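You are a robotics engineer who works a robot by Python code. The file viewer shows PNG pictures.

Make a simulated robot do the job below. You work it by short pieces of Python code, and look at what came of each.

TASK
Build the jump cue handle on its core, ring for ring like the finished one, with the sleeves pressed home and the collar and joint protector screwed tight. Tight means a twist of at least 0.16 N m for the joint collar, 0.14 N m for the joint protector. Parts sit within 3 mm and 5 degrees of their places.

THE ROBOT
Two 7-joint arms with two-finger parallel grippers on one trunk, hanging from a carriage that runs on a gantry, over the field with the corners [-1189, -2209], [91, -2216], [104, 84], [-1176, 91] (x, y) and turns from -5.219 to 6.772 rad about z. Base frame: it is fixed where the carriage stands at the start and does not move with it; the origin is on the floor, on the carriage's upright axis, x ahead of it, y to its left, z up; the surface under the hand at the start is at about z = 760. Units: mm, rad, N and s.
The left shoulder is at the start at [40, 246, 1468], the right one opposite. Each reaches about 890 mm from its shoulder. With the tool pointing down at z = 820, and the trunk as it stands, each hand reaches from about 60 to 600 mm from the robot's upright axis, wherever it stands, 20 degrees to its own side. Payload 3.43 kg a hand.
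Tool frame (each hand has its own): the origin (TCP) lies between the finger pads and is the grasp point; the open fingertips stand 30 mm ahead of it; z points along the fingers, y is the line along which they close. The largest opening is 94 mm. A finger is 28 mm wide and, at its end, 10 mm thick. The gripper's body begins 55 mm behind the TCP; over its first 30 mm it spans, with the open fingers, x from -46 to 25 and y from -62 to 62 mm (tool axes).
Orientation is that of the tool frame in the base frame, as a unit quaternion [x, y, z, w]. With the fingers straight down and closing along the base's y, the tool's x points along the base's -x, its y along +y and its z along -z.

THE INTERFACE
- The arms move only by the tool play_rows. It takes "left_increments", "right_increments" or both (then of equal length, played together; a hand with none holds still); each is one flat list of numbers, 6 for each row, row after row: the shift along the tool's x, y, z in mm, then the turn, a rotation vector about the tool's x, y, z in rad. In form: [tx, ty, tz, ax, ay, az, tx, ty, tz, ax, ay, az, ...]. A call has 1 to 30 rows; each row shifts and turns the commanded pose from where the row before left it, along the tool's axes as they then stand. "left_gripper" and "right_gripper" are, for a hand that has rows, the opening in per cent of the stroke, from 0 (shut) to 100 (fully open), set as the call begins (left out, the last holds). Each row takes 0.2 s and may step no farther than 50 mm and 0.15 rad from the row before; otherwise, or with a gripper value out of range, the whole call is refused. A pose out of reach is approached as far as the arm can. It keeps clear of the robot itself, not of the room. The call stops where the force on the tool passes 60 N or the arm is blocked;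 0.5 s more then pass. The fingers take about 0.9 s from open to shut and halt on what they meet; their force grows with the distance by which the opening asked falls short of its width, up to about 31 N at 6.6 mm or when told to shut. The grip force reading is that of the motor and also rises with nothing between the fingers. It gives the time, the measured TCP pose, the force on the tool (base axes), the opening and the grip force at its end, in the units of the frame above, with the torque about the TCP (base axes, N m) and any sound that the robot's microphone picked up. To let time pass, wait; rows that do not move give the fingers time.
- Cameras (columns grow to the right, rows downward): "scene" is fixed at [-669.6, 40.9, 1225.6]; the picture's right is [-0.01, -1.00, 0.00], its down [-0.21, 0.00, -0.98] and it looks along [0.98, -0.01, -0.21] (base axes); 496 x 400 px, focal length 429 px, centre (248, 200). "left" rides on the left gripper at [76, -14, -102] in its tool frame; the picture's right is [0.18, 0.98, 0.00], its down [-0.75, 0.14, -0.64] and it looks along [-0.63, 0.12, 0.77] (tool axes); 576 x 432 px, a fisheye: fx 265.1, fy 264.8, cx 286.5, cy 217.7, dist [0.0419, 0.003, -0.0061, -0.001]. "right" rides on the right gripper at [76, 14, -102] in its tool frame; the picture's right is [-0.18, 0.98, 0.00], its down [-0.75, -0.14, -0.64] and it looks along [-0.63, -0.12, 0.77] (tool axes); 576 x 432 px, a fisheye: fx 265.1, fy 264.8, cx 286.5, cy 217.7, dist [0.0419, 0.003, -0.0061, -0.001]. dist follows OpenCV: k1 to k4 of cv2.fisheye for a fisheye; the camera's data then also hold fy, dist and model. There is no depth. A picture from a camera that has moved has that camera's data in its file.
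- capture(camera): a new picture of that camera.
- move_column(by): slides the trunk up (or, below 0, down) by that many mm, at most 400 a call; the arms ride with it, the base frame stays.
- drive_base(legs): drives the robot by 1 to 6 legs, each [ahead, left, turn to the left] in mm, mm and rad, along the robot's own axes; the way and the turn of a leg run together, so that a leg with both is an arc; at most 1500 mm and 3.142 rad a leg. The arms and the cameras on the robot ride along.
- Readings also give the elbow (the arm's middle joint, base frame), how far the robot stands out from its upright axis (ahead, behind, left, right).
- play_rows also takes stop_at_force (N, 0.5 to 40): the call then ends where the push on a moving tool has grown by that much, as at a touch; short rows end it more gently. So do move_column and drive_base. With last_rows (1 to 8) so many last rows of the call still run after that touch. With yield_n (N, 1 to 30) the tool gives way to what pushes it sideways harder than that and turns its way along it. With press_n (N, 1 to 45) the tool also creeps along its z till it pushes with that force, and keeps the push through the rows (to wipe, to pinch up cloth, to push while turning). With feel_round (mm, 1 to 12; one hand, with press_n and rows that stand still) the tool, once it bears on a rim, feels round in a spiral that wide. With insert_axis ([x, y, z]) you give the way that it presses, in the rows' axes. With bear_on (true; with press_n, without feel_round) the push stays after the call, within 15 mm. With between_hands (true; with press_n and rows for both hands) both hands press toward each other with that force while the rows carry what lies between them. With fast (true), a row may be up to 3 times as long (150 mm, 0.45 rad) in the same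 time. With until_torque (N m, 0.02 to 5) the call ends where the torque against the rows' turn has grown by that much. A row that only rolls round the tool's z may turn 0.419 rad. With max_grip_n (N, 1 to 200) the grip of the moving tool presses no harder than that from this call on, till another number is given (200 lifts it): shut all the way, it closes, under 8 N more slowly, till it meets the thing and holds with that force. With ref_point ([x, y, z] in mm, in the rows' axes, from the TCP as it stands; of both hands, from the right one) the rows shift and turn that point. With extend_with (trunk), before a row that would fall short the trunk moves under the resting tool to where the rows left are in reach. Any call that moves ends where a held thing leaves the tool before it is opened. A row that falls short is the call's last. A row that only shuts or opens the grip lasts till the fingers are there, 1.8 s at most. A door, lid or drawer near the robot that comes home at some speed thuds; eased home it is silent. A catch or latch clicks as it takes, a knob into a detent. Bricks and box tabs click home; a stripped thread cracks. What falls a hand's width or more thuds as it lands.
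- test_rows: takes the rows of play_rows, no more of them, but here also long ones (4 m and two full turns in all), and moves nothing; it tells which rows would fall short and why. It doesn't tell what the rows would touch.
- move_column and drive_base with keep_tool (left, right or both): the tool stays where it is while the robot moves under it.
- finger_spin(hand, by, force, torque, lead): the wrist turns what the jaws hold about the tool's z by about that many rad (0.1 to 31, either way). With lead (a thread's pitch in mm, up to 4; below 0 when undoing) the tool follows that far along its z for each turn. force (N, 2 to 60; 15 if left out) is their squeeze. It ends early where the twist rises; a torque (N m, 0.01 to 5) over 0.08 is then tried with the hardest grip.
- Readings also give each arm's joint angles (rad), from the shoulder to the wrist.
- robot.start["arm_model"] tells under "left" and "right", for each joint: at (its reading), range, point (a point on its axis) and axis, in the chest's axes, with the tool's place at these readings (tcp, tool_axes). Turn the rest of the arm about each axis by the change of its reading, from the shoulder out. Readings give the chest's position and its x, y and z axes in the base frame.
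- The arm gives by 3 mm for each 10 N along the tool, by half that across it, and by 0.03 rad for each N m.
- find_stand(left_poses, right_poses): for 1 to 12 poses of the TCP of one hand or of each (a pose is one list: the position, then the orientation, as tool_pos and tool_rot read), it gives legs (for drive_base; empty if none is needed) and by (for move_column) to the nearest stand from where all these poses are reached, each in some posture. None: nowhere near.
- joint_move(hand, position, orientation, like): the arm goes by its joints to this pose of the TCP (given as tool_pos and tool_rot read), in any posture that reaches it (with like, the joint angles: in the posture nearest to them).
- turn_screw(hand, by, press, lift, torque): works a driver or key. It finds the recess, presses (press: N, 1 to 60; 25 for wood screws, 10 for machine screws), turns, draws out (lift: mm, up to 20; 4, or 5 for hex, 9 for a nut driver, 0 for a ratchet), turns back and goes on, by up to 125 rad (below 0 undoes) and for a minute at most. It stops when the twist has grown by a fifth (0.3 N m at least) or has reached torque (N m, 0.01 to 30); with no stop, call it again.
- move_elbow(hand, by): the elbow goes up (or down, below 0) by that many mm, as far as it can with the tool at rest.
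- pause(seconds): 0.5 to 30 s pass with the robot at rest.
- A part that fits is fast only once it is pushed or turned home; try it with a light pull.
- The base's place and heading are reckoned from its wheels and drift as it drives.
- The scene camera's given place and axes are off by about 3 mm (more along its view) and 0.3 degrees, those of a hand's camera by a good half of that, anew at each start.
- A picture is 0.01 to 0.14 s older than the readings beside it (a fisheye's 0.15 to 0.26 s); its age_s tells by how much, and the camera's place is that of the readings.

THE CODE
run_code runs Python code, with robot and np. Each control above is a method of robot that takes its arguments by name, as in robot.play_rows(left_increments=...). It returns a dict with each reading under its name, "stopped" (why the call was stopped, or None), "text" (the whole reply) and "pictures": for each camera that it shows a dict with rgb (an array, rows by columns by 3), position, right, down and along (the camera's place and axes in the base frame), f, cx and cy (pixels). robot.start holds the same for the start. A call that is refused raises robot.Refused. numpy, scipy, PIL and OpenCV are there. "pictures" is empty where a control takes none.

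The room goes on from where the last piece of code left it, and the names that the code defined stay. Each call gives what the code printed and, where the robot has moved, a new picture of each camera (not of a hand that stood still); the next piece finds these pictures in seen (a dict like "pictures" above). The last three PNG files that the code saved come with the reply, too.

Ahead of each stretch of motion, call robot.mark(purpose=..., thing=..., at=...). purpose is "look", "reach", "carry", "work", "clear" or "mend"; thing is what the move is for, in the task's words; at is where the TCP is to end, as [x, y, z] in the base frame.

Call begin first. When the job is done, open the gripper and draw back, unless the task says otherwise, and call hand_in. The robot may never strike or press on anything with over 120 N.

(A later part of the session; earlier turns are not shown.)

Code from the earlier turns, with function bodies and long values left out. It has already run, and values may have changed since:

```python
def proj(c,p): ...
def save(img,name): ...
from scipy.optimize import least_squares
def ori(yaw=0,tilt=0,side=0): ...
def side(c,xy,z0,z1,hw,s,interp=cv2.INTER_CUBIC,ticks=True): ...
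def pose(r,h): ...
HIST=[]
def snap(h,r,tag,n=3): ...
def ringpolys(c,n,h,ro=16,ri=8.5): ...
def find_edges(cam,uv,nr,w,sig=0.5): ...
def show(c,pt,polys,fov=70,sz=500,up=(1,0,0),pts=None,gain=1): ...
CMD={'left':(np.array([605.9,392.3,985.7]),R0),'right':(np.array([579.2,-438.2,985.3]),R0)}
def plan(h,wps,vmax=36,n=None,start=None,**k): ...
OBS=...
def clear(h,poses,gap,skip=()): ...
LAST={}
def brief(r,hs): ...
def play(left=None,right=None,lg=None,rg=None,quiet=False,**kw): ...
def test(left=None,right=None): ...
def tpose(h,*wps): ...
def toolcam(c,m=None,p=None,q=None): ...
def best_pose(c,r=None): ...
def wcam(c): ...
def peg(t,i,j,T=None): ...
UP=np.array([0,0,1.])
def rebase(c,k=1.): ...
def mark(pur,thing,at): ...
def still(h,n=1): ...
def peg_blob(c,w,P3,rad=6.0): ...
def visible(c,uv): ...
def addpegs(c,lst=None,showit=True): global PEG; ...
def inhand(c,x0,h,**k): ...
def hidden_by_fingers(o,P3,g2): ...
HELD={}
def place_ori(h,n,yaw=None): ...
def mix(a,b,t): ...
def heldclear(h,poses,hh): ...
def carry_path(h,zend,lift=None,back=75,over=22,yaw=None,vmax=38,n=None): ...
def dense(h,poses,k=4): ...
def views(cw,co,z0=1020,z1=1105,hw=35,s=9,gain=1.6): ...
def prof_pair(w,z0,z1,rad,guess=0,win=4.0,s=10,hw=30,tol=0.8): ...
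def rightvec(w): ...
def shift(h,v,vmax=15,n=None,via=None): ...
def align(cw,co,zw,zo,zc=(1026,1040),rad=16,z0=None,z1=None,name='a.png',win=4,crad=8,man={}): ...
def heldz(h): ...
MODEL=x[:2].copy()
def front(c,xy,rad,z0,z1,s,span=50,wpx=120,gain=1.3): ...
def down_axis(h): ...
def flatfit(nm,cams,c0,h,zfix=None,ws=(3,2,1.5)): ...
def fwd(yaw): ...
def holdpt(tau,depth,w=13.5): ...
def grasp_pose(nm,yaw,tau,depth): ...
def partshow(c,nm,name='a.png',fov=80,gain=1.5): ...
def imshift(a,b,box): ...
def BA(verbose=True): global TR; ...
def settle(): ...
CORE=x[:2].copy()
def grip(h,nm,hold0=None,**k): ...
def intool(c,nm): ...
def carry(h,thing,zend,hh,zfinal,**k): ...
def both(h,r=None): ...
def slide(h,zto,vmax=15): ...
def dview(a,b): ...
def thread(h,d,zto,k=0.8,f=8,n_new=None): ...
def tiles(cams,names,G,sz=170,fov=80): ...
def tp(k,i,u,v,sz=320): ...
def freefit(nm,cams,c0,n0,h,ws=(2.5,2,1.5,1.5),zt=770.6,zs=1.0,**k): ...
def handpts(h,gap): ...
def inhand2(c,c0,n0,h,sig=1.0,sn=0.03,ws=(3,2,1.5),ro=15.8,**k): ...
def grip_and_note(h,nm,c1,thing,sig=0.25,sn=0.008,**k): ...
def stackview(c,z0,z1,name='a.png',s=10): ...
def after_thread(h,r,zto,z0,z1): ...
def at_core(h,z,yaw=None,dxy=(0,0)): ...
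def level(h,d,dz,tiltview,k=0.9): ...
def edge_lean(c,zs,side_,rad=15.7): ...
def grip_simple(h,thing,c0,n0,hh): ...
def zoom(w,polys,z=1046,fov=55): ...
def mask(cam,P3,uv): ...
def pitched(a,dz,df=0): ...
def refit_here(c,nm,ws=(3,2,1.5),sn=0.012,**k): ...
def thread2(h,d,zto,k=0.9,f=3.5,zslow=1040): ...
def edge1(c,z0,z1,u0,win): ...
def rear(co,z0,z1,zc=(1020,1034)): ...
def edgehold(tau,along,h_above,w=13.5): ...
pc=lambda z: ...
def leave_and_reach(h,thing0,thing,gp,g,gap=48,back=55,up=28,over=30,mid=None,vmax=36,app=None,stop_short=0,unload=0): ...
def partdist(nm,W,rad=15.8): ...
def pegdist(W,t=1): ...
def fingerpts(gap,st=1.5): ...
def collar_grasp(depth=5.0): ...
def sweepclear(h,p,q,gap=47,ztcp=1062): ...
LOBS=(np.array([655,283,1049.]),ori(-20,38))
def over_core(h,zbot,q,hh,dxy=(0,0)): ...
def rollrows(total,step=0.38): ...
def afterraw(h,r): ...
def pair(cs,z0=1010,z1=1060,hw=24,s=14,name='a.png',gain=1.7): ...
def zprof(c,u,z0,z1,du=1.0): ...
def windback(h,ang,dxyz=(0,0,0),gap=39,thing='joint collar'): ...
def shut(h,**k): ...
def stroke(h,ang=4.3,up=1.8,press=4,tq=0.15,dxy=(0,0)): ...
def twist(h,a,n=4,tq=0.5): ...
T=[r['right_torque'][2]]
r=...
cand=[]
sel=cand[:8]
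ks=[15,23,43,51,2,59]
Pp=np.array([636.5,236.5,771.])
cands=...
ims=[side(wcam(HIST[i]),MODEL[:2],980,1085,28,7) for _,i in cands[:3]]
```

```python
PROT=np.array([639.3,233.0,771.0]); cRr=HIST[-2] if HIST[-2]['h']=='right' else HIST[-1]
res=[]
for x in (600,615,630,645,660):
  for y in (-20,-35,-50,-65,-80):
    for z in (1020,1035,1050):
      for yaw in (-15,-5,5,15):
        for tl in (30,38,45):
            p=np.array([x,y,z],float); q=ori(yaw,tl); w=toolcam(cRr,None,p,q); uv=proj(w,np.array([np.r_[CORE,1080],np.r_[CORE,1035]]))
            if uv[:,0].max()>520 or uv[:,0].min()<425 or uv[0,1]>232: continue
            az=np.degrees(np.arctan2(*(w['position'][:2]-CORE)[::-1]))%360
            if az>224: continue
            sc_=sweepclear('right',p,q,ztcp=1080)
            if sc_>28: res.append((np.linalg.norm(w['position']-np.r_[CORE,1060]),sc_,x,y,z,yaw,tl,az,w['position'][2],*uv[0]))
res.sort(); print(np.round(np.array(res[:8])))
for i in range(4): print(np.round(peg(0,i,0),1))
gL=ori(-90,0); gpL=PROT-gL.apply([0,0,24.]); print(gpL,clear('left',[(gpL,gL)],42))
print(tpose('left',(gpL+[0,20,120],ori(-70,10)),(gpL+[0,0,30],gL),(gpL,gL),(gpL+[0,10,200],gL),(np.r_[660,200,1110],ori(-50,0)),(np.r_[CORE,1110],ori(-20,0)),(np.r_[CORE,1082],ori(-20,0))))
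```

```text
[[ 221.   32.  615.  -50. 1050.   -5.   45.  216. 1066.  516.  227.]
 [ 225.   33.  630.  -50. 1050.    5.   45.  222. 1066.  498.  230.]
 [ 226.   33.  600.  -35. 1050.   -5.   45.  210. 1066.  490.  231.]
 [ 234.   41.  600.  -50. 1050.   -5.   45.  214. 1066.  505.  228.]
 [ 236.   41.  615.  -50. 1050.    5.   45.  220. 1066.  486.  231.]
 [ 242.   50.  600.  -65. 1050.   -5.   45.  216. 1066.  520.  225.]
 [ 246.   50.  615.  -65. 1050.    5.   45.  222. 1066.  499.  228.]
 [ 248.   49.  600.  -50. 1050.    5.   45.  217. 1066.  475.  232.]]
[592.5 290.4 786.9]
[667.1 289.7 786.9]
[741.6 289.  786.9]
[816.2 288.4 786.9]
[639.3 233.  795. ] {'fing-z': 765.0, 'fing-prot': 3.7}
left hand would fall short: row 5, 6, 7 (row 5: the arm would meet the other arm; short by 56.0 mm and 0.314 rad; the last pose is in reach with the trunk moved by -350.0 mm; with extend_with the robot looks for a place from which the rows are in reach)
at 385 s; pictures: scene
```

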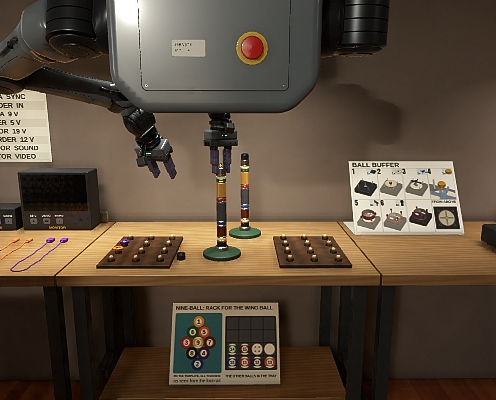

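```python
OBS['stack']=(CORE[0],CORE[1],16,760,1048); OBS['prot']=(PROT[0],PROT[1],13.5,760,782)
ROBS2=(np.array([612,-47,1052.]),ori(-1,43)); print(sweepclear('right',*ROBS2,ztcp=1080),proj(toolcam(cRr,None,*ROBS2),np.r_[CORE,1080]))
CMD['left']=(pose(LAST['r'],'left')[0],LOBS[1])
p,q=CMD['right']
wr=[(p-fwd(31)*45+[0,0,22],q,25),ROBS2]
wl=[(gpL+[0,12,130],ori(-75,8),60),(gpL+[0,0,24],gL)]
n=max(len(plan('right',wr,vmax=30)),len(plan('left',wl,vmax=36)))
pr=plan('right',wr,vmax=30,n=n); pl=plan('left',wl,vmax=36,n=n)
print(n,clear('left',dense('left',pl),42),clear('right',dense('right',pr),48)); t=test(left=pl,right=pr); print(t); assert t.startswith('every')
mark('clear','joint collar',ROBS2[0]); play(right=still('right'),rg=48,quiet=True)
mark('reach','joint protector',gpL); play(left=pl,right=pr,lg=41,quiet=True); r=settle(); brief(r,['left','right'])
Lat_p,Robs5=both('left',r)
save(show(wcam(Lat_p),PROT,ringpolys(PROT-[0,0,2],UP,18,13.3,0),fov=80,sz=640,up=(0,0,1),gain=1.7),'a.png'); stackview(Robs5,990,1070,'b.png',s=9)
```

```text
31.902032306375677 [499.3041 229.5148]
15 {'fing-z': 789.0, 'fing-prot': 10.3} {'fing-core': 14.7, 'fing-stack': 7.1}
every row is in reach
left t 390.3 pos [639.2 232.3 819.7] off [-0.1 -0.7  0.7] roff [0.001 0.004 0.006] F [-0.5, 0.0, -0.1] T [0.02, 0.02, -0.01] gap 40.8 gf 0.0 
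   q [1.23, 0.229, -1.997, 0.942, -0.977, 0.007, 0.794] chest z 1371.3
right t 390.3 pos [ 611.1  -45.7 1051.5] off [-0.9  1.3 -0.5] roff [-0.001 -0.001 -0.009] F [-0.3, -0.6, 1.0] T [0.01, -0.01, 0.02] gap 48.1 gf 0.0 
   q [1.55, 0.553, -1.899, 2.023, -1.164, -0.908, 2.986] chest z 1371.3
at 390 s; pictures: scene, right, left, a.png, b.png
```

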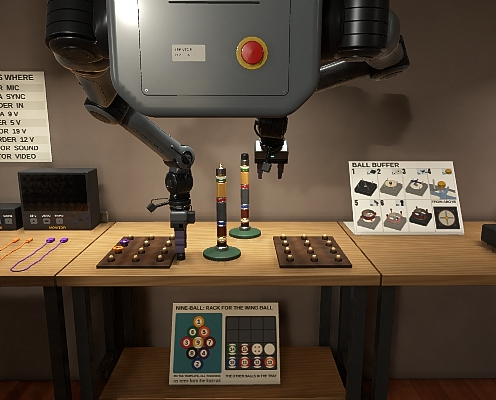

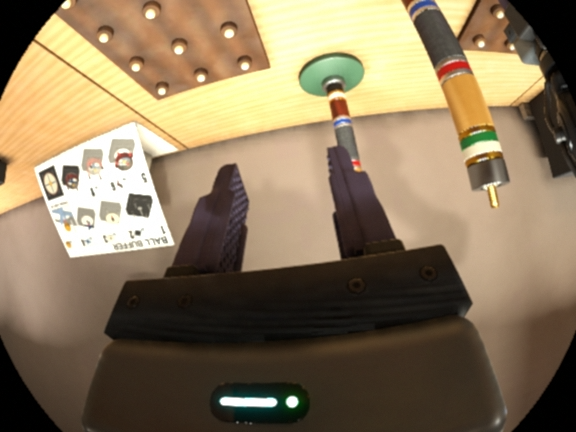

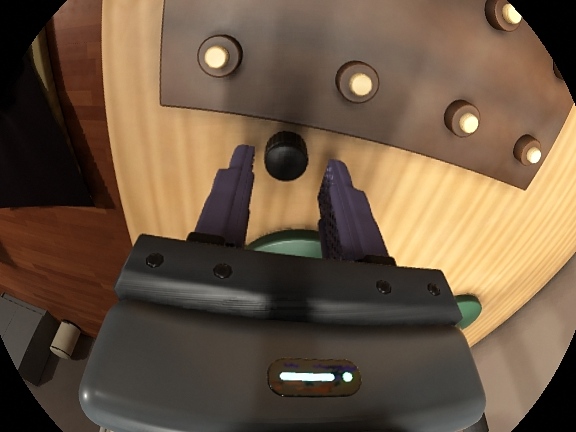

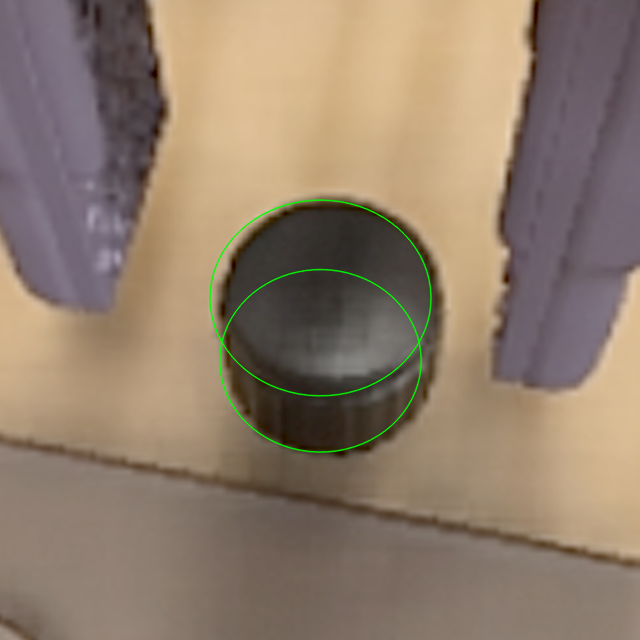

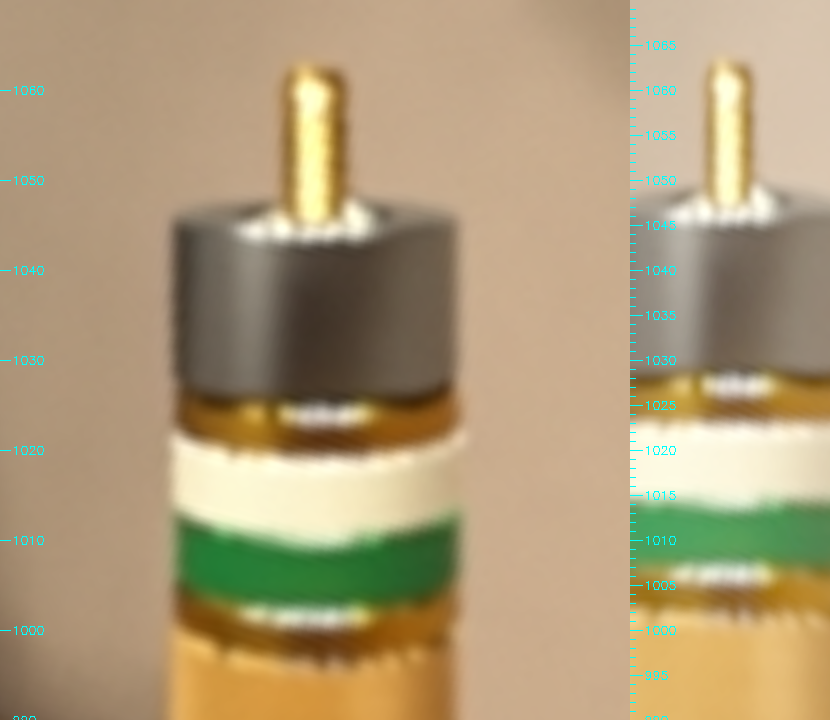

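```python
def silfit(c,x0,zs=(760.3,778.5),rad=13.3,w_=(3,2,1.5)):
    """centre of an upright capped cylinder from its outline"""
    w=wcam(c); x=np.array(x0,float)
    for ww in w_:
        a0=np.arctan2(*(w['position'][:2]-x)[::-1]); an=[a0+np.radians(np.linspace(-75,75,25)),a0+np.pi+np.radians(np.linspace(-80,80,25))]
        def P(x,da=0): return np.vstack([np.c_[x[0]+rad*np.cos(a+da),x[1]+rad*np.sin(a+da),np.full(len(a),z)] for a,z in zip(an,zs)])
        uv=proj(w,P(x)); tg=proj(w,P(x,.01))-uv; tg/=np.linalg.norm(tg,axis=1)[:,None]; nr=np.c_[tg[:,1],-tg[:,0]]; q_,g_=find_edges(w,uv,nr,ww)
        o=least_squares(lambda x:np.minimum(1,g_/25)*((proj(w,P(x))-q_)*nr).sum(1)/.4,x,loss='soft_l1'); x=o.x
    return x,np.median(abs(o.fun))*.4
x,e=silfit(Lat_p,PROT[:2]); print(x,e,best_pose(Lat_p)[0])
PROT=np.r_[x,771.]; gpL=PROT-gL.apply([0,0,24.]); rebase(Lat_p,0.6)
pl=plan('left',[(gpL+[0,0,15],gL,5),(gpL,gL)],vmax=9); print(len(pl))
mark('reach','joint protector',gpL); play(left=pl,stop_at_force=5,quiet=True); r=settle(); brief(r,['left'])
c=snap('left',r,'at protector'); Lat_p2=c; x,e=silfit(c,PROT[:2]); p_,q_=best_pose(c); print(x,e,p_,'in tool',q_.inv().apply(np.r_[x,771]-p_),q_.inv().apply(UP))
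save(show(wcam(c),np.r_[x,771],ringpolys(np.r_[x,769.4],UP,18.2,13.3,0),fov=70,sz=640,up=(0,0,1),gain=1.7),'a.png')
```

```text
[637.8721 233.2611] 0.21449313289648733 [639.3836 232.6649 820.9623]
4
left t 393.0 pos [638.1 232.4 793.7] off [ 0.2 -0.9 -1.3] roff [0.001 0.004 0.006] F [0.6, 0.5, 0.3] T [-0.03, 0.02, -0.04] gap 40.8 gf 0.0 
   q [1.176, 0.187, -2.012, 0.841, -0.937, 0.024, 0.757] chest z 1371.3
[638.6946 232.3504] 0.29190708487754513 [637.8458 232.3679 793.9618] in tool [-0.0592  0.9362 22.9583] [ 0.0016 -0.0038 -1.    ]
at 393 s; pictures: scene, left, a.png
```

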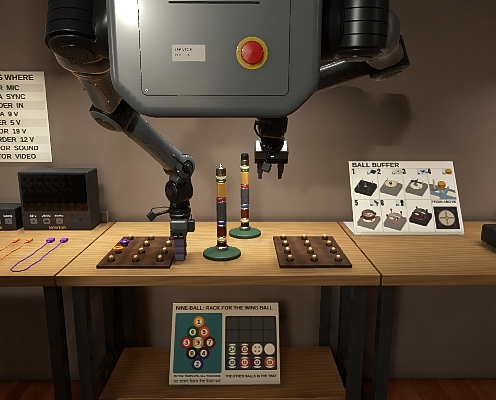

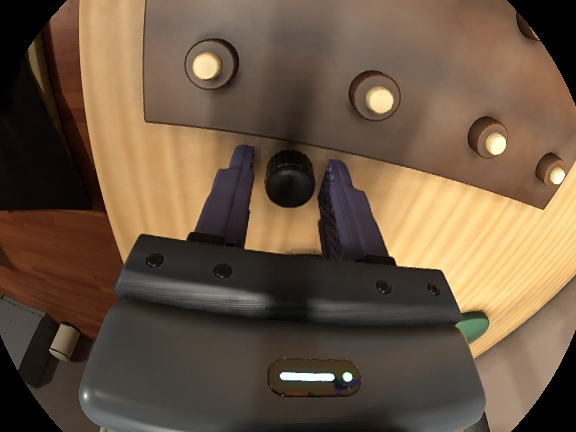

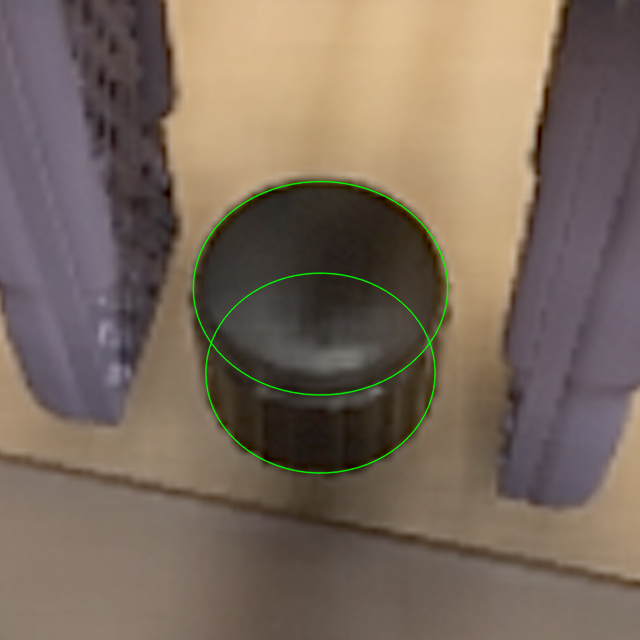

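```python
mark('reach','joint protector',gpL); cg=grip('left','joint protector',quiet=True); r=LAST['r']; print(r['left_finger_gap'],r['left_grasp_force'],r['left_force']); assert 24<r['left_finger_gap']<29
HELD['left']=(np.array([-0.1,0,23.0]),np.array([0,0,-1.])); Lpg=cg
del OBS['prot']
p0,q0=CMD['left']; qe=ori(-20,0); pe=over_core('left',1067,qe,22)
dd=p0[:2]-pe[:2]; dd/=np.linalg.norm(dd)
wl=[(p0+[0,0,70],q0,40),(np.r_[pe[:2]+dd*85,pe[2]+14],ori(-35,0),70),(pe+[0,0,12],qe,10),(pe,qe)]
pl=plan('left',wl,vmax=38); D=dense('left',pl); print(len(pl),clear('left',D,27),heldclear('left',D,22)); t=test(left=pl); print(t); assert t.startswith('every')
mark('carry','joint protector',over_core('left',1053,qe,22)); play(left=pl,quiet=True); r=settle(); brief(r,['left','right'])
cw,co=both('left',r)
d=align(cw,co,(1070,1078),(1067,1070),zc=(1032,1043),rad=13.3,crad=15.6,z0=1005,z1=1100)
```

```text
25.3 31.4 [0.2, -0.1, 0.5]
15 {'fing-z': 767.4, 'fing-core': 8.8, 'fing-stack': 23.0, 'body-stack': 42.8} 8.9
every row is in reach
left t 397.6 pos [ 674.   105.5 1101. ] off [-0.2  1.2  0. ] roff [ 0.002 -0.     0.005] F [-0.4, 0.0, -0.5] T [0.01, 0.0, 0.03] gap 25.3 gf 31.0 
   q [1.801, 0.021, -2.04, 1.138, -1.239, 0.4, 2.354] chest z 1371.6
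right t 397.6 pos [ 610.9  -45.7 1051.7] off [-1.1  1.3 -0.3] roff [-0.001 -0.001 -0.009] F [0.4, 0.3, 1.0] T [0.0, -0.04, 0.0] gap 48.1 gf 0.0 
   q [1.545, 0.555, -1.892, 2.023, -1.168, -0.909, 2.985] chest z 1371.6
left core -0.35 r15.95 s74 | part -4.35 r13.75 s42
right core -0.05 r15.75 s43 | part -0.45 r13.45 s80
part minus core [4.08 3.41] per view [-4.  -0.4]
at 398 s; pictures: scene, left, a.png
```

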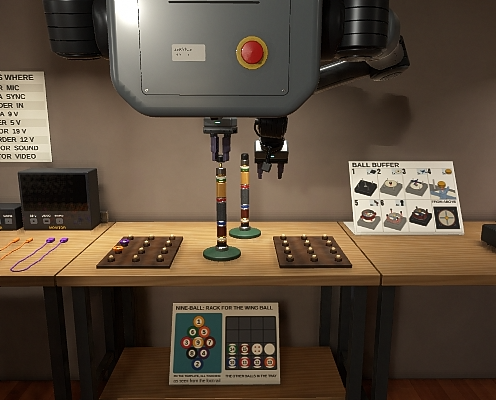

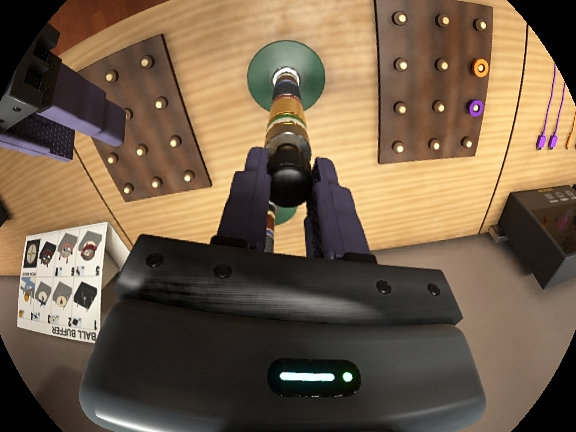

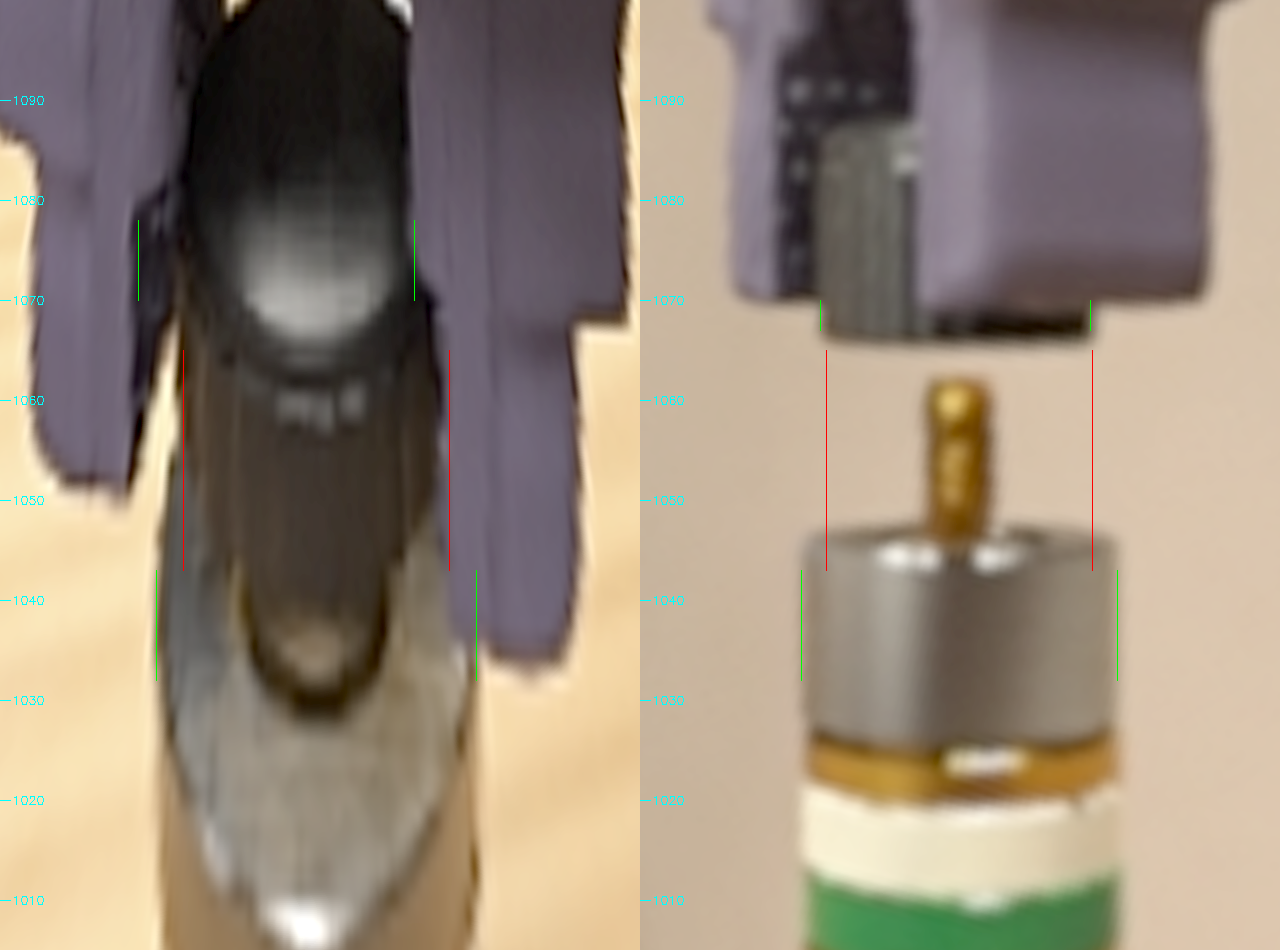

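```python
d=dview(-0.6,-0.35); print(d)
p,q=CMD['left']; p1=p-1.0*np.r_[d,0]
pl=[(p1+[0,0,-dz],q) for dz in np.r_[0.5,np.arange(2,19,1.5)]]
r=play(left=pl,stop_at_force=4); cw,co=both('left'); brief(LAST['r'],['left']); print(LAST['r']['left_mean force'])
d=align(cw,co,(1060,1068),(1060,1065),zc=(1032,1043),rad=13.3,crad=15.6,z0=1015,z1=1095); Rp0=co
```

```text
[0.2031 0.5756]
left t 399.2 pos [ 673.9  103.7 1098.3] off [-0.1 -0.1 15.8] roff [ 0.002 -0.     0.005] F [-0.1, 0.5, 0.8] T [0.02, 0.01, -0.03] gap 25.3 gf 31.1 
   q [1.792, 0.016, -2.042, 1.129, -1.237, 0.396, 2.353] chest z 1371.6
STOP: stopped in row 5 (left hand): the force on the tool changed by as much as was asked; the commanded pose now lies on the row's line, as far along as the tool got | ["left joints allow a turn about the tool's z of: [5.76, -0.698]", "stopped in row 5 (left hand): the force on the tool changed by as much as was asked; the commanded pose now lies on the row's line, as far along as the tool got"]
left t 399.7 pos [ 673.9  103.7 1098.3] off [0. 0. 0.] roff [0. 0. 0.] F [-0.4, -0.2, 0.2] T [0.05, 0.03, 0.02] gap 25.3 gf 30.8 
   q [1.792, 0.016, -2.042, 1.129, -1.237, 0.396, 2.353] chest z 1371.6
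[-0.66, -0.16, 0.33]
left core -1.35 r15.35 s69 | part -0.30 r12.80 s116
right core -0.05 r15.75 s43 | part 0.85 r13.45 s57
part minus core [ 0.05 -1.07] per view [1.05 0.9 ]
at 400 s; pictures: scene, left, a.png
```

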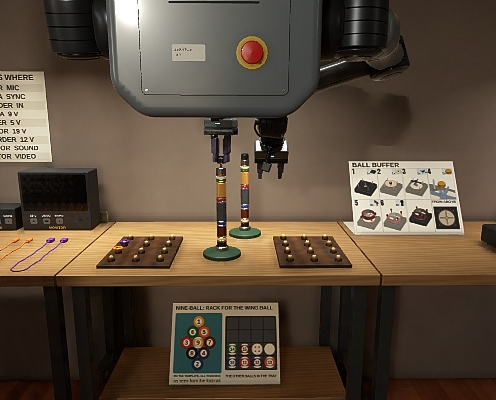

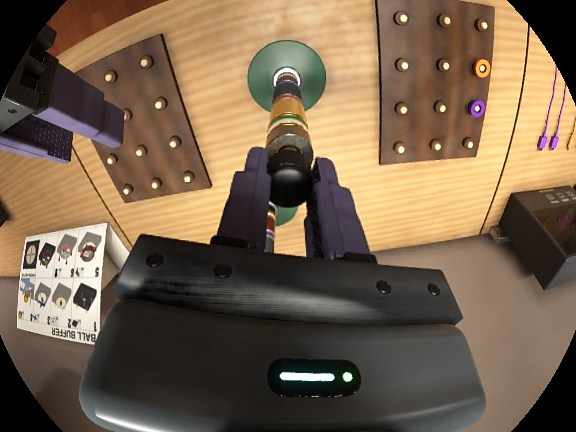

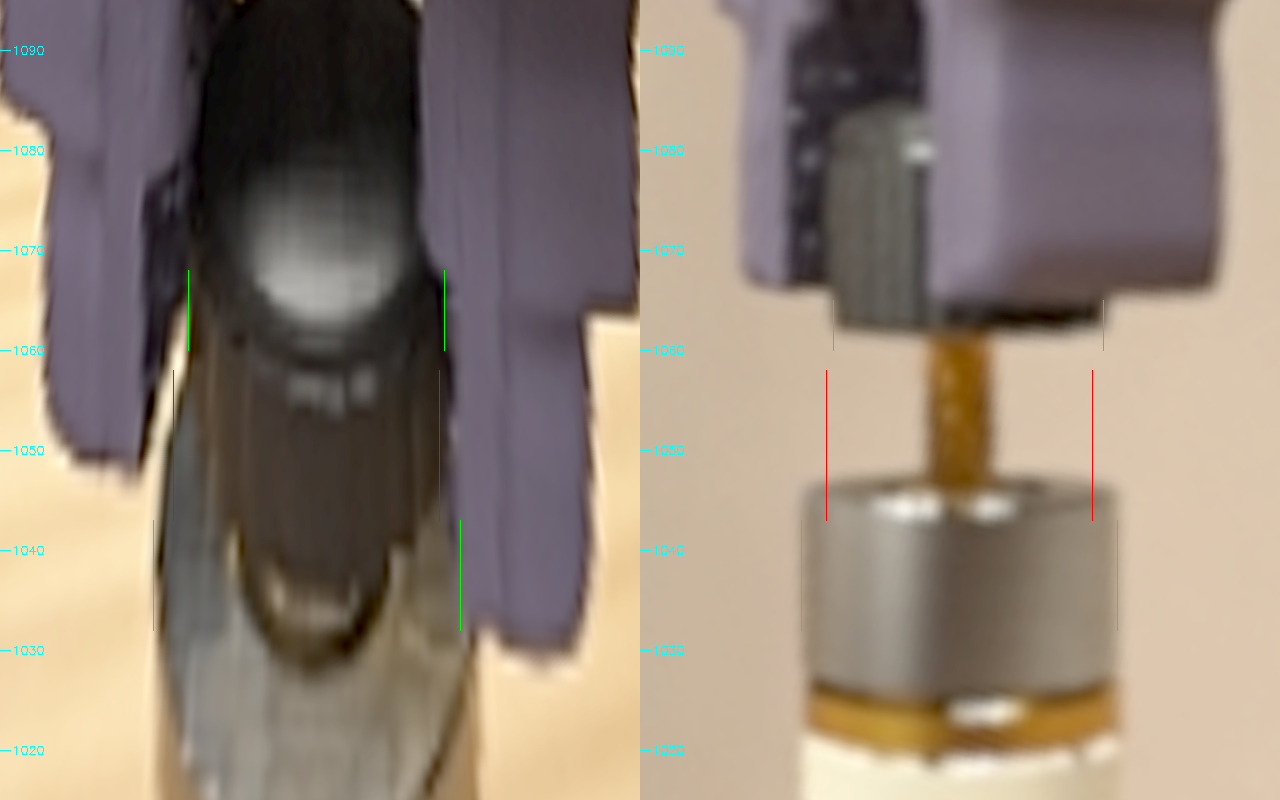

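```python
d=dview(0.6,0.85); print(d)
p,q=CMD['left']; p1=p-0.85*np.r_[d,0]
r=play(left=[(p1+[0,0,0.2],q)],quiet=True); cw,co=both('left'); brief(LAST['r'],['left']); print(LAST['r']['left_mean force'])
d=align(cw,co,(1060,1068),(1062,1065),zc=(1032,1043),rad=13.3,crad=15.6,z0=1015,z1=1095)
```

```text
[ 0.512  -0.6789]
left t 400.5 pos [ 674.   103.7 1098.3] off [ 0.5 -0.6 -0.2] roff [0. 0. 0.] F [0.1, 0.7, 1.0] T [0.01, -0.03, 0.03] gap 25.3 gf 31.4 
   q [1.792, 0.016, -2.042, 1.129, -1.237, 0.396, 2.353] chest z 1371.6
[-0.12, 0.28, 0.21]
left core -1.35 r15.35 s68 | part -0.30 r12.80 s124
right core -0.05 r15.75 s43 | part 0.85 r13.45 s89
part minus core [ 0.05 -1.07] per view [1.05 0.9 ]
at 401 s; pictures: scene, a.png
```

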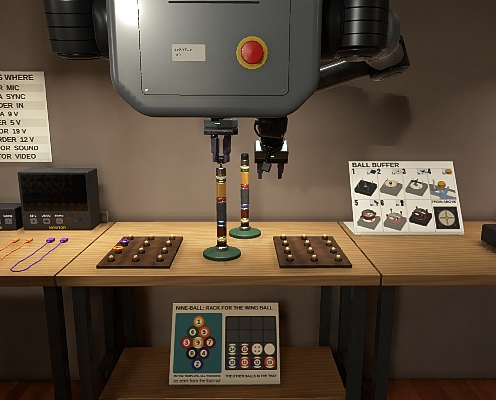

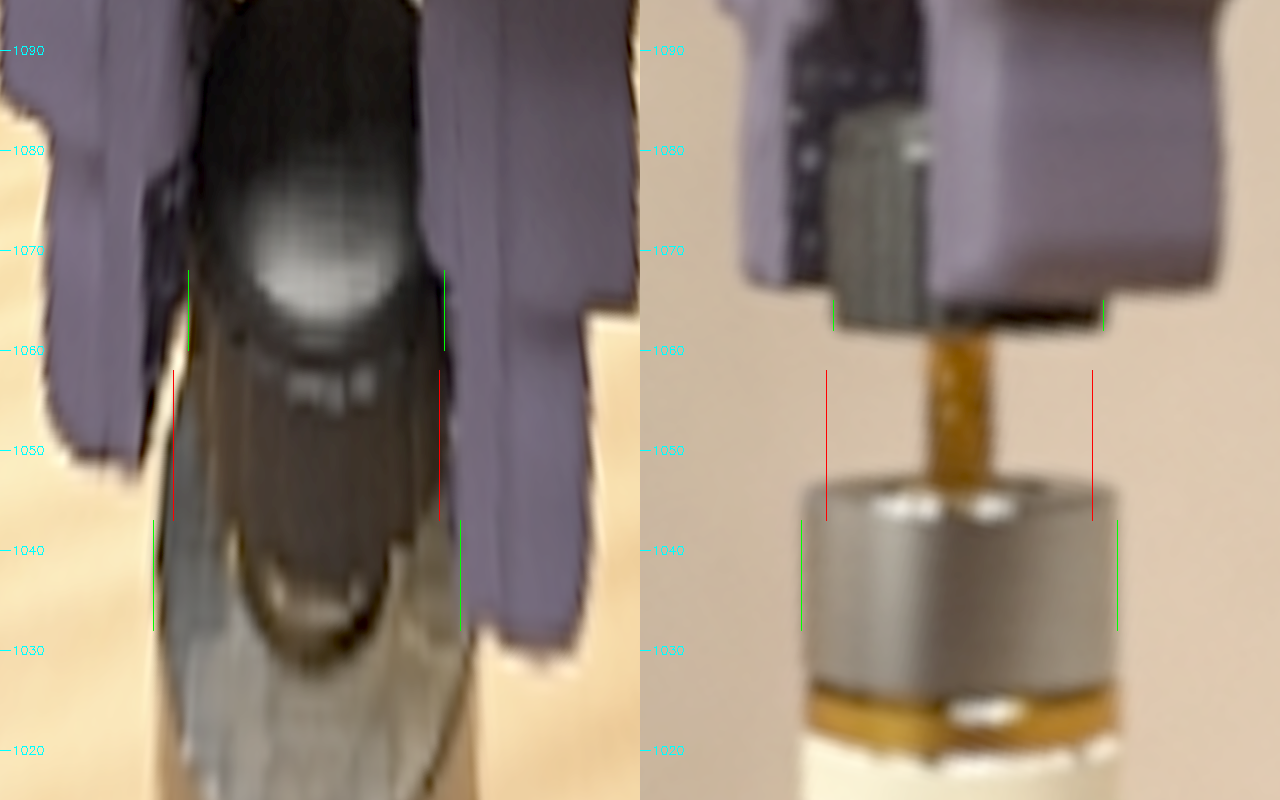

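```python
mark('carry','joint protector',[674,104.5,1089])
r=robot.play_rows(left_increments=[0]*12,press_n=6,feel_round=2.5); afterraw('left',r)
cw,co=both('left'); print(LAST['r']['left_mean force'],LAST['r']['left_torque'])
d=align(cw,co,(1060,1068),(1062,1065),zc=(1032,1043),rad=13.3,crad=15.6,z0=1015,z1=1095); Rp1=co
```

```text
left t 403.3 pos [ 673.9  104.1 1087.2] yaw -19.7 z [-0.002  0.002 -1.   ] F [0.3, 0.4, 0.9] [-1.0, 1.26, 3.11] T [0.02, -0.01, 0.02] gap 25.3 gf 30.6 
   q [1.773, 0.017, -2.042, 1.124, -1.23, 0.382, 2.351] chest z 1371.5
STOP: stopped in row 2 (left hand): it sank and bears again, or is held from two sides; the commanded pose is now the measured one ["left joints allow a turn about the tool's z of: [5.76, -0.698]", 'the left tool went since the first touch: [-0.4, 0.8, -9.9]', 'stopped in row 2 (left hand): it sank and bears again, or is held from two sides; the commanded pose is now the measured one']
[0.03, 0.41, 0.13] [0.01, -0.01, 0.03]
left core -2.00 r15.35 s58 | part -4.35 r13.75 s79
right core -0.15 r15.75 s47 | part -4.15 r13.75 s8
part minus core [-2.95  2.81] per view [-2.35 -4.  ]
at 404 s; pictures: scene, left, a.png
```

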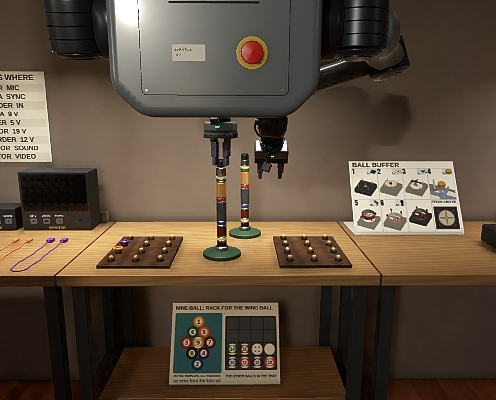

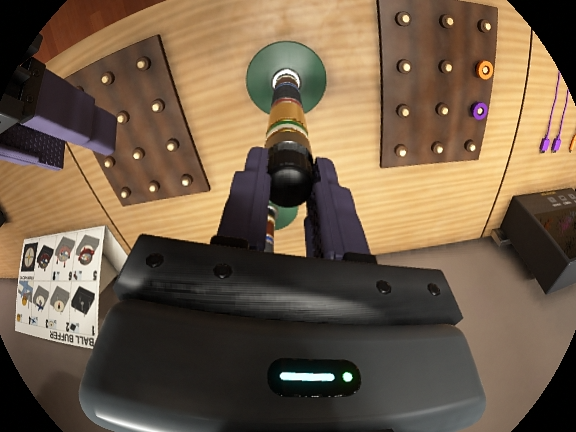

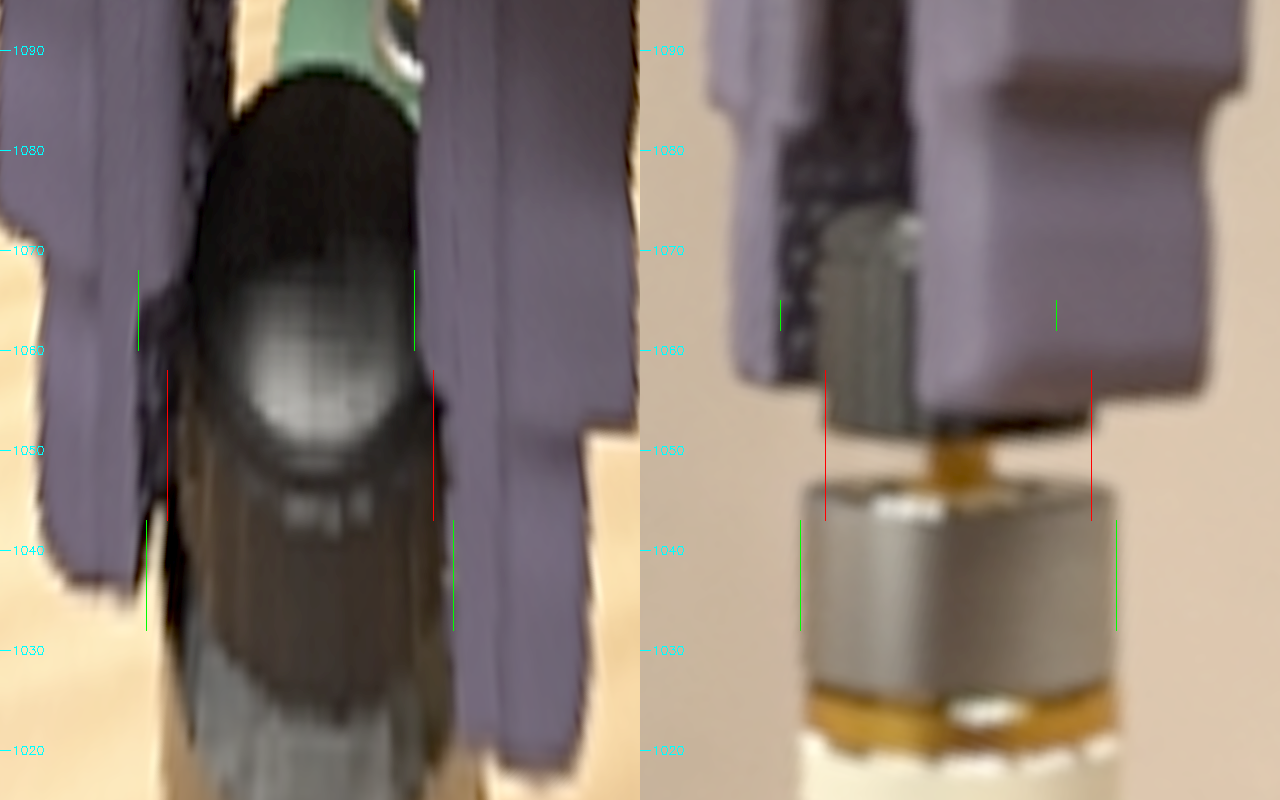

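```python
rr_=rollrows(4.6,0.41); t=robot.test_rows(left_increments=rr_)['text']; print(t); assert t.startswith('every')
mark('work','joint protector',[674,104.2,1082])
r=robot.play_rows(left_increments=rr_,press_n=5,until_torque=0.12); afterraw('left',r); TURN=4.6
if not r['stopped']:
    r=stroke('left',4.6,up=2.0,tq=0.12); TURN+=4.6
cw,co=both('left'); Rp2=co; print(LAST['r']['left_mean force'],LAST['r']['left_torque'])
pair([Rp1,Rp2],1025,1080,hw=24,s=13)
for c in (Rp1,Rp2): print(zprof(c,-9,1015,1062),'\n',zprof(c,9,1015,1062))
```

```text
every row is in reach
left t 407.1 pos [ 674.5  104.4 1086. ] yaw 76.6 z [-0.003  0.    -1.   ] F [-2.7, 0.2, 5.1] None T [0.05, -0.03, 0.02] gap 25.3 gf 31.2 
   q [2.037, -0.148, -2.58, 1.3, -0.578, 0.698, -1.803] chest z 1371.7
STOP: None ["left joints allow a turn about the tool's z of: [1.047, -5.411]"]
z at regrip 1086.0
left t 415.6 pos [ 674.2  104.5 1086. ] yaw 76.4 z [ 0.  0. -1.] F [1.5, -1.3, 5.6] None T [0.04, 0.04, 0.0] gap 25.5 gf 30.1 
   q [2.033, -0.15, -2.58, 1.302, -0.574, 0.689, -1.801] chest z 1374.8
STOP: None ["left joints allow a turn about the tool's z of: [1.047, -5.411]"]
[0.81, 0.04, 4.25] [0.04, 0.03, 0.02]
[(np.float64(1051.1), 96), (np.float64(1047.2), 64), (np.float64(1044.9), 52), (np.float64(1025.8), 53), (np.float64(1024.1), 46), (np.float64(1019.5), 74)] 
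 [(np.float64(1059.6), 12), (np.float64(1053.6), 70), (np.float64(1051.7), 134), (np.float64(1047.2), 60), (np.float64(1045.1), 22), (np.float64(1043.5), 16), (np.float64(1025.7), 47), (np.float64(1023.9), 32), (np.float64(1020.0), 90), (np.float64(1017.8), 22)]
[(np.float64(1054.8), 15), (np.float64(1052.1), 32), (np.float64(1049.4), 110), (np.float64(1046.9), 63), (np.float64(1044.4), 50), (np.float64(1025.8), 54), (np.float64(1024.0), 49), (np.float64(1020.0), 86)] 
 [(np.float64(1049.5), 112), (np.float64(1046.9), 67), (np.float64(1044.2), 13), (np.float64(1026.0), 42), (np.float64(1024.3), 28), (np.float64(1020.1), 101), (np.float64(1017.8), 25)]
at 416 s; pictures: scene, left, a.png
```

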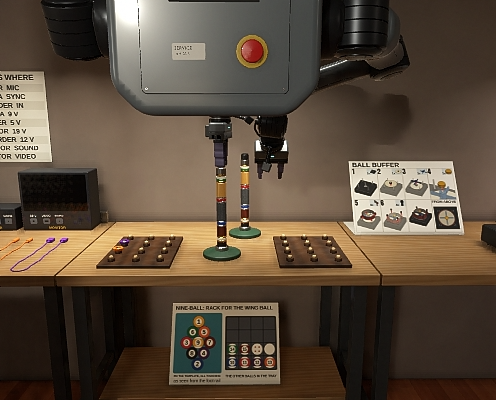

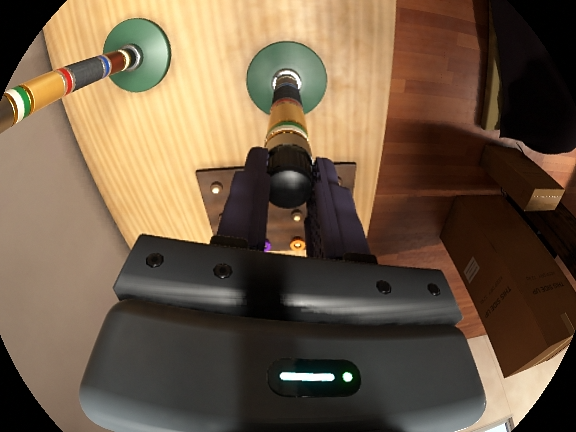

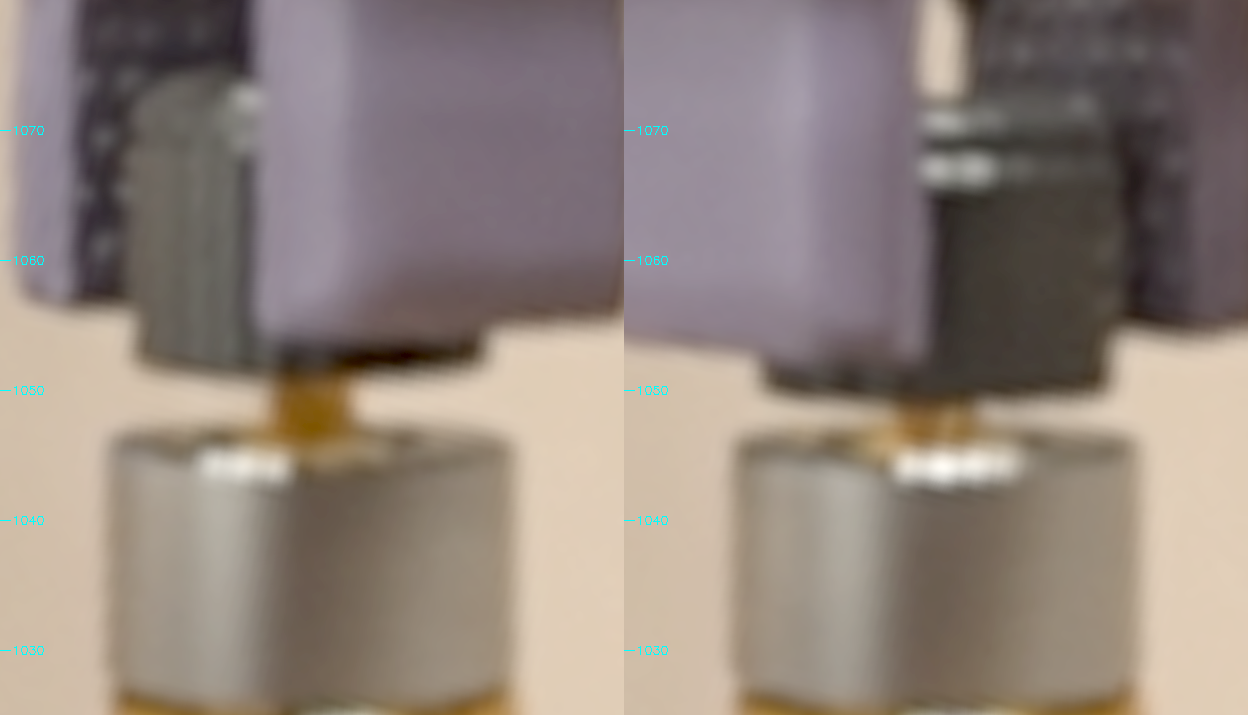

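```python
mark('work','joint protector',[674,104.2,1082])
for k in range(2):
    r=stroke('left',4.4,up=1.6,tq=0.12); TURN+=4.4
    if r['stopped']: break
cw,co=both('left'); Rp3=co; print(TURN,LAST['r']['left_mean force'],LAST['r']['left_torque'])
pair([Rp2,Rp3],1025,1080,hw=24,s=13)
for c in (Rp3,): print(zprof(c,-9,1015,1062),'\n',zprof(c,9,1015,1062))
```

```text
z at regrip 1085.5
left t 424.7 pos [ 672.9  103.7 1084.6] yaw 76.6 z [-0.003  0.    -1.   ] F [-1.6, 0.3, 5.5] None T [0.09, 0.0, 0.04] gap 25.1 gf 31.0 
   q [2.03, -0.15, -2.58, 1.297, -0.578, 0.695, -1.803] chest z 1374.6
STOP: None ["left joints allow a turn about the tool's z of: [1.047, -5.411]"]
z at regrip 1084.1
left t 432.9 pos [ 675.3  102.7 1084.2] yaw 76.5 z [ 0.  0. -1.] F [-1.3, 1.2, 3.2] None T [-0.02, 0.03, 0.01] gap 25.7 gf 31.3 
   q [2.023, -0.15, -2.58, 1.297, -0.578, 0.682, -1.805] chest z 1376.2
STOP: None ["left joints allow a turn about the tool's z of: [1.047, -5.411]"]
18.0 [-0.78, 0.34, 2.71] [0.05, 0.01, 0.0]
[(np.float64(1052.4), 16), (np.float64(1049.6), 37), (np.float64(1047.6), 73), (np.float64(1045.7), 35), (np.float64(1044.2), 56), (np.float64(1025.8), 48), (np.float64(1024.0), 43), (np.float64(1019.9), 72)] 
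 [(np.float64(1047.2), 38), (np.float64(1025.9), 52), (np.float64(1024.3), 36), (np.float64(1019.9), 92), (np.float64(1017.7), 19)]
at 433 s; pictures: scene, a.png
```

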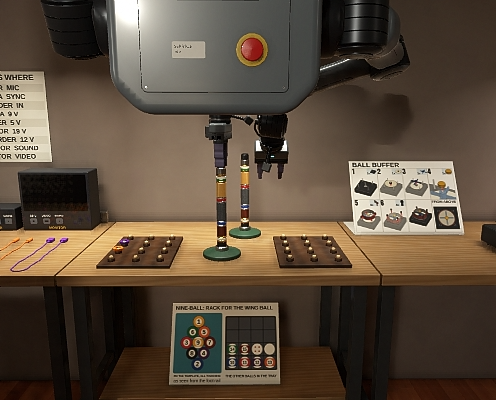

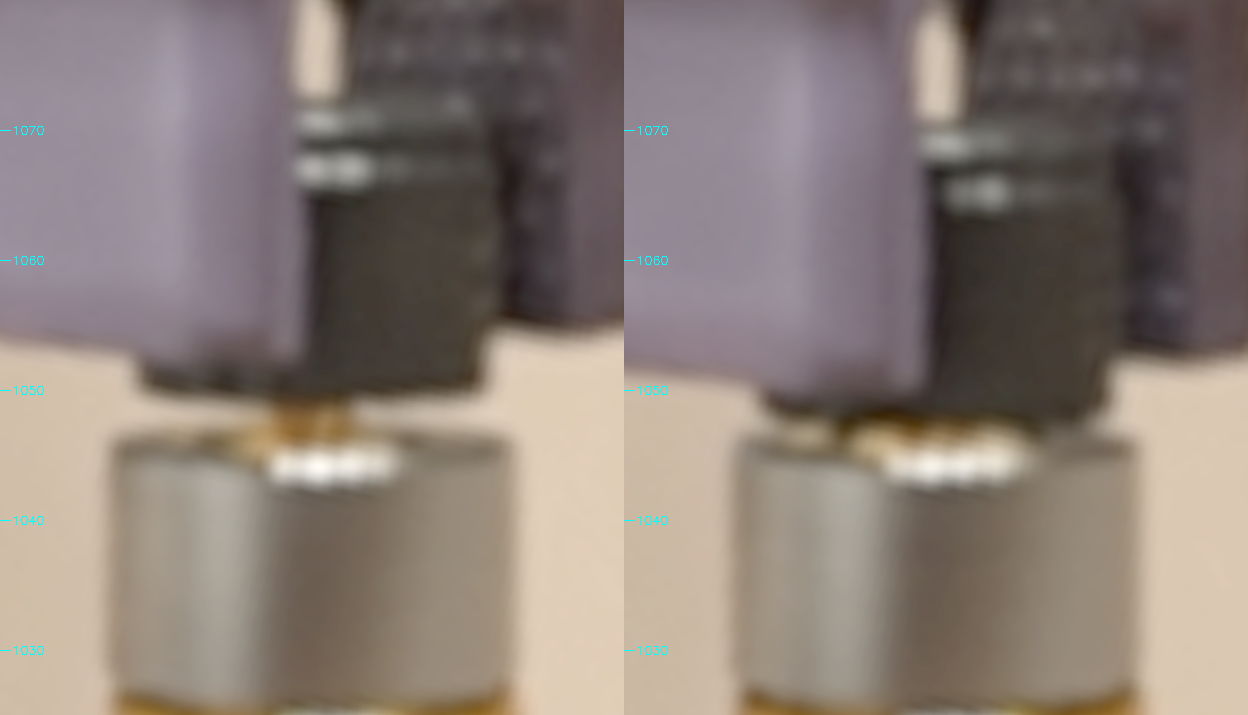

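```python
def stroke2(h,back,rows_,up=1.5,press=4,tq=0.1):
    r=windback(h,back,(0,0,-up)); z0=r[h+'_tool_pos'][2]; shut(h)
    r=robot.play_rows(**{h+'_increments':rows_},press_n=press,until_torque=tq); print('z at regrip',z0); afterraw(h,r); return r
r=stroke2('left',4.4,rollrows(4.4,0.30),up=1.3); TURN+=4.4
if not r['stopped']:
    rows_=rollrows(1.9,0.30)[:-6]+[0,0,0,0,0,0.13]*13
    print(sum(rows_))
    r=stroke2('left',3.9,rows_,up=1.5)
cw,co=both('left'); Rp4=co; print(TURN,LAST['r']['left_mean force'],LAST['r']['left_torque'])
pair([Rp3,Rp4],1025,1080,hw=24,s=13)
```

```text
z at regrip 1083.5
left t 441.8 pos [ 673.5  104.7 1081.3] yaw 76.6 z [ 0.001 -0.002 -1.   ] F [1.7, 0.5, 4.5] None T [0.03, 0.04, 0.04] gap 25.1 gf 31.2 
   q [2.014, -0.152, -2.58, 1.293, -0.579, 0.677, -1.803] chest z 1379.2
STOP: None ["left joints allow a turn about the tool's z of: [1.047, -5.411]"]
3.454285714285714
z at regrip 1082.2
left t 449.6 pos [ 674.   105.5 1082.6] yaw 163.1 z [ 0.003  0.004 -1.   ] F [-0.9, 0.4, 0.4] None T [0.01, -0.04, -0.13] gap 25.3 gf 31.2 
   q [1.939, -0.087, -2.429, 1.25, -0.794, 0.604, -0.445] chest z 1382.5
STOP: stopped in row 14 (left hand): the torque grew by the amount asked; the commanded pose is now the measured one ["left joints allow a turn about the tool's z of: [2.618, -3.84]", 'stopped in row 14 (left hand): the torque grew by the amount asked; the commanded pose is now the measured one']
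22.4 [-0.38, 0.84, -0.32] [-0.02, -0.04, -0.12]
at 450 s; pictures: scene, left, a.png
```

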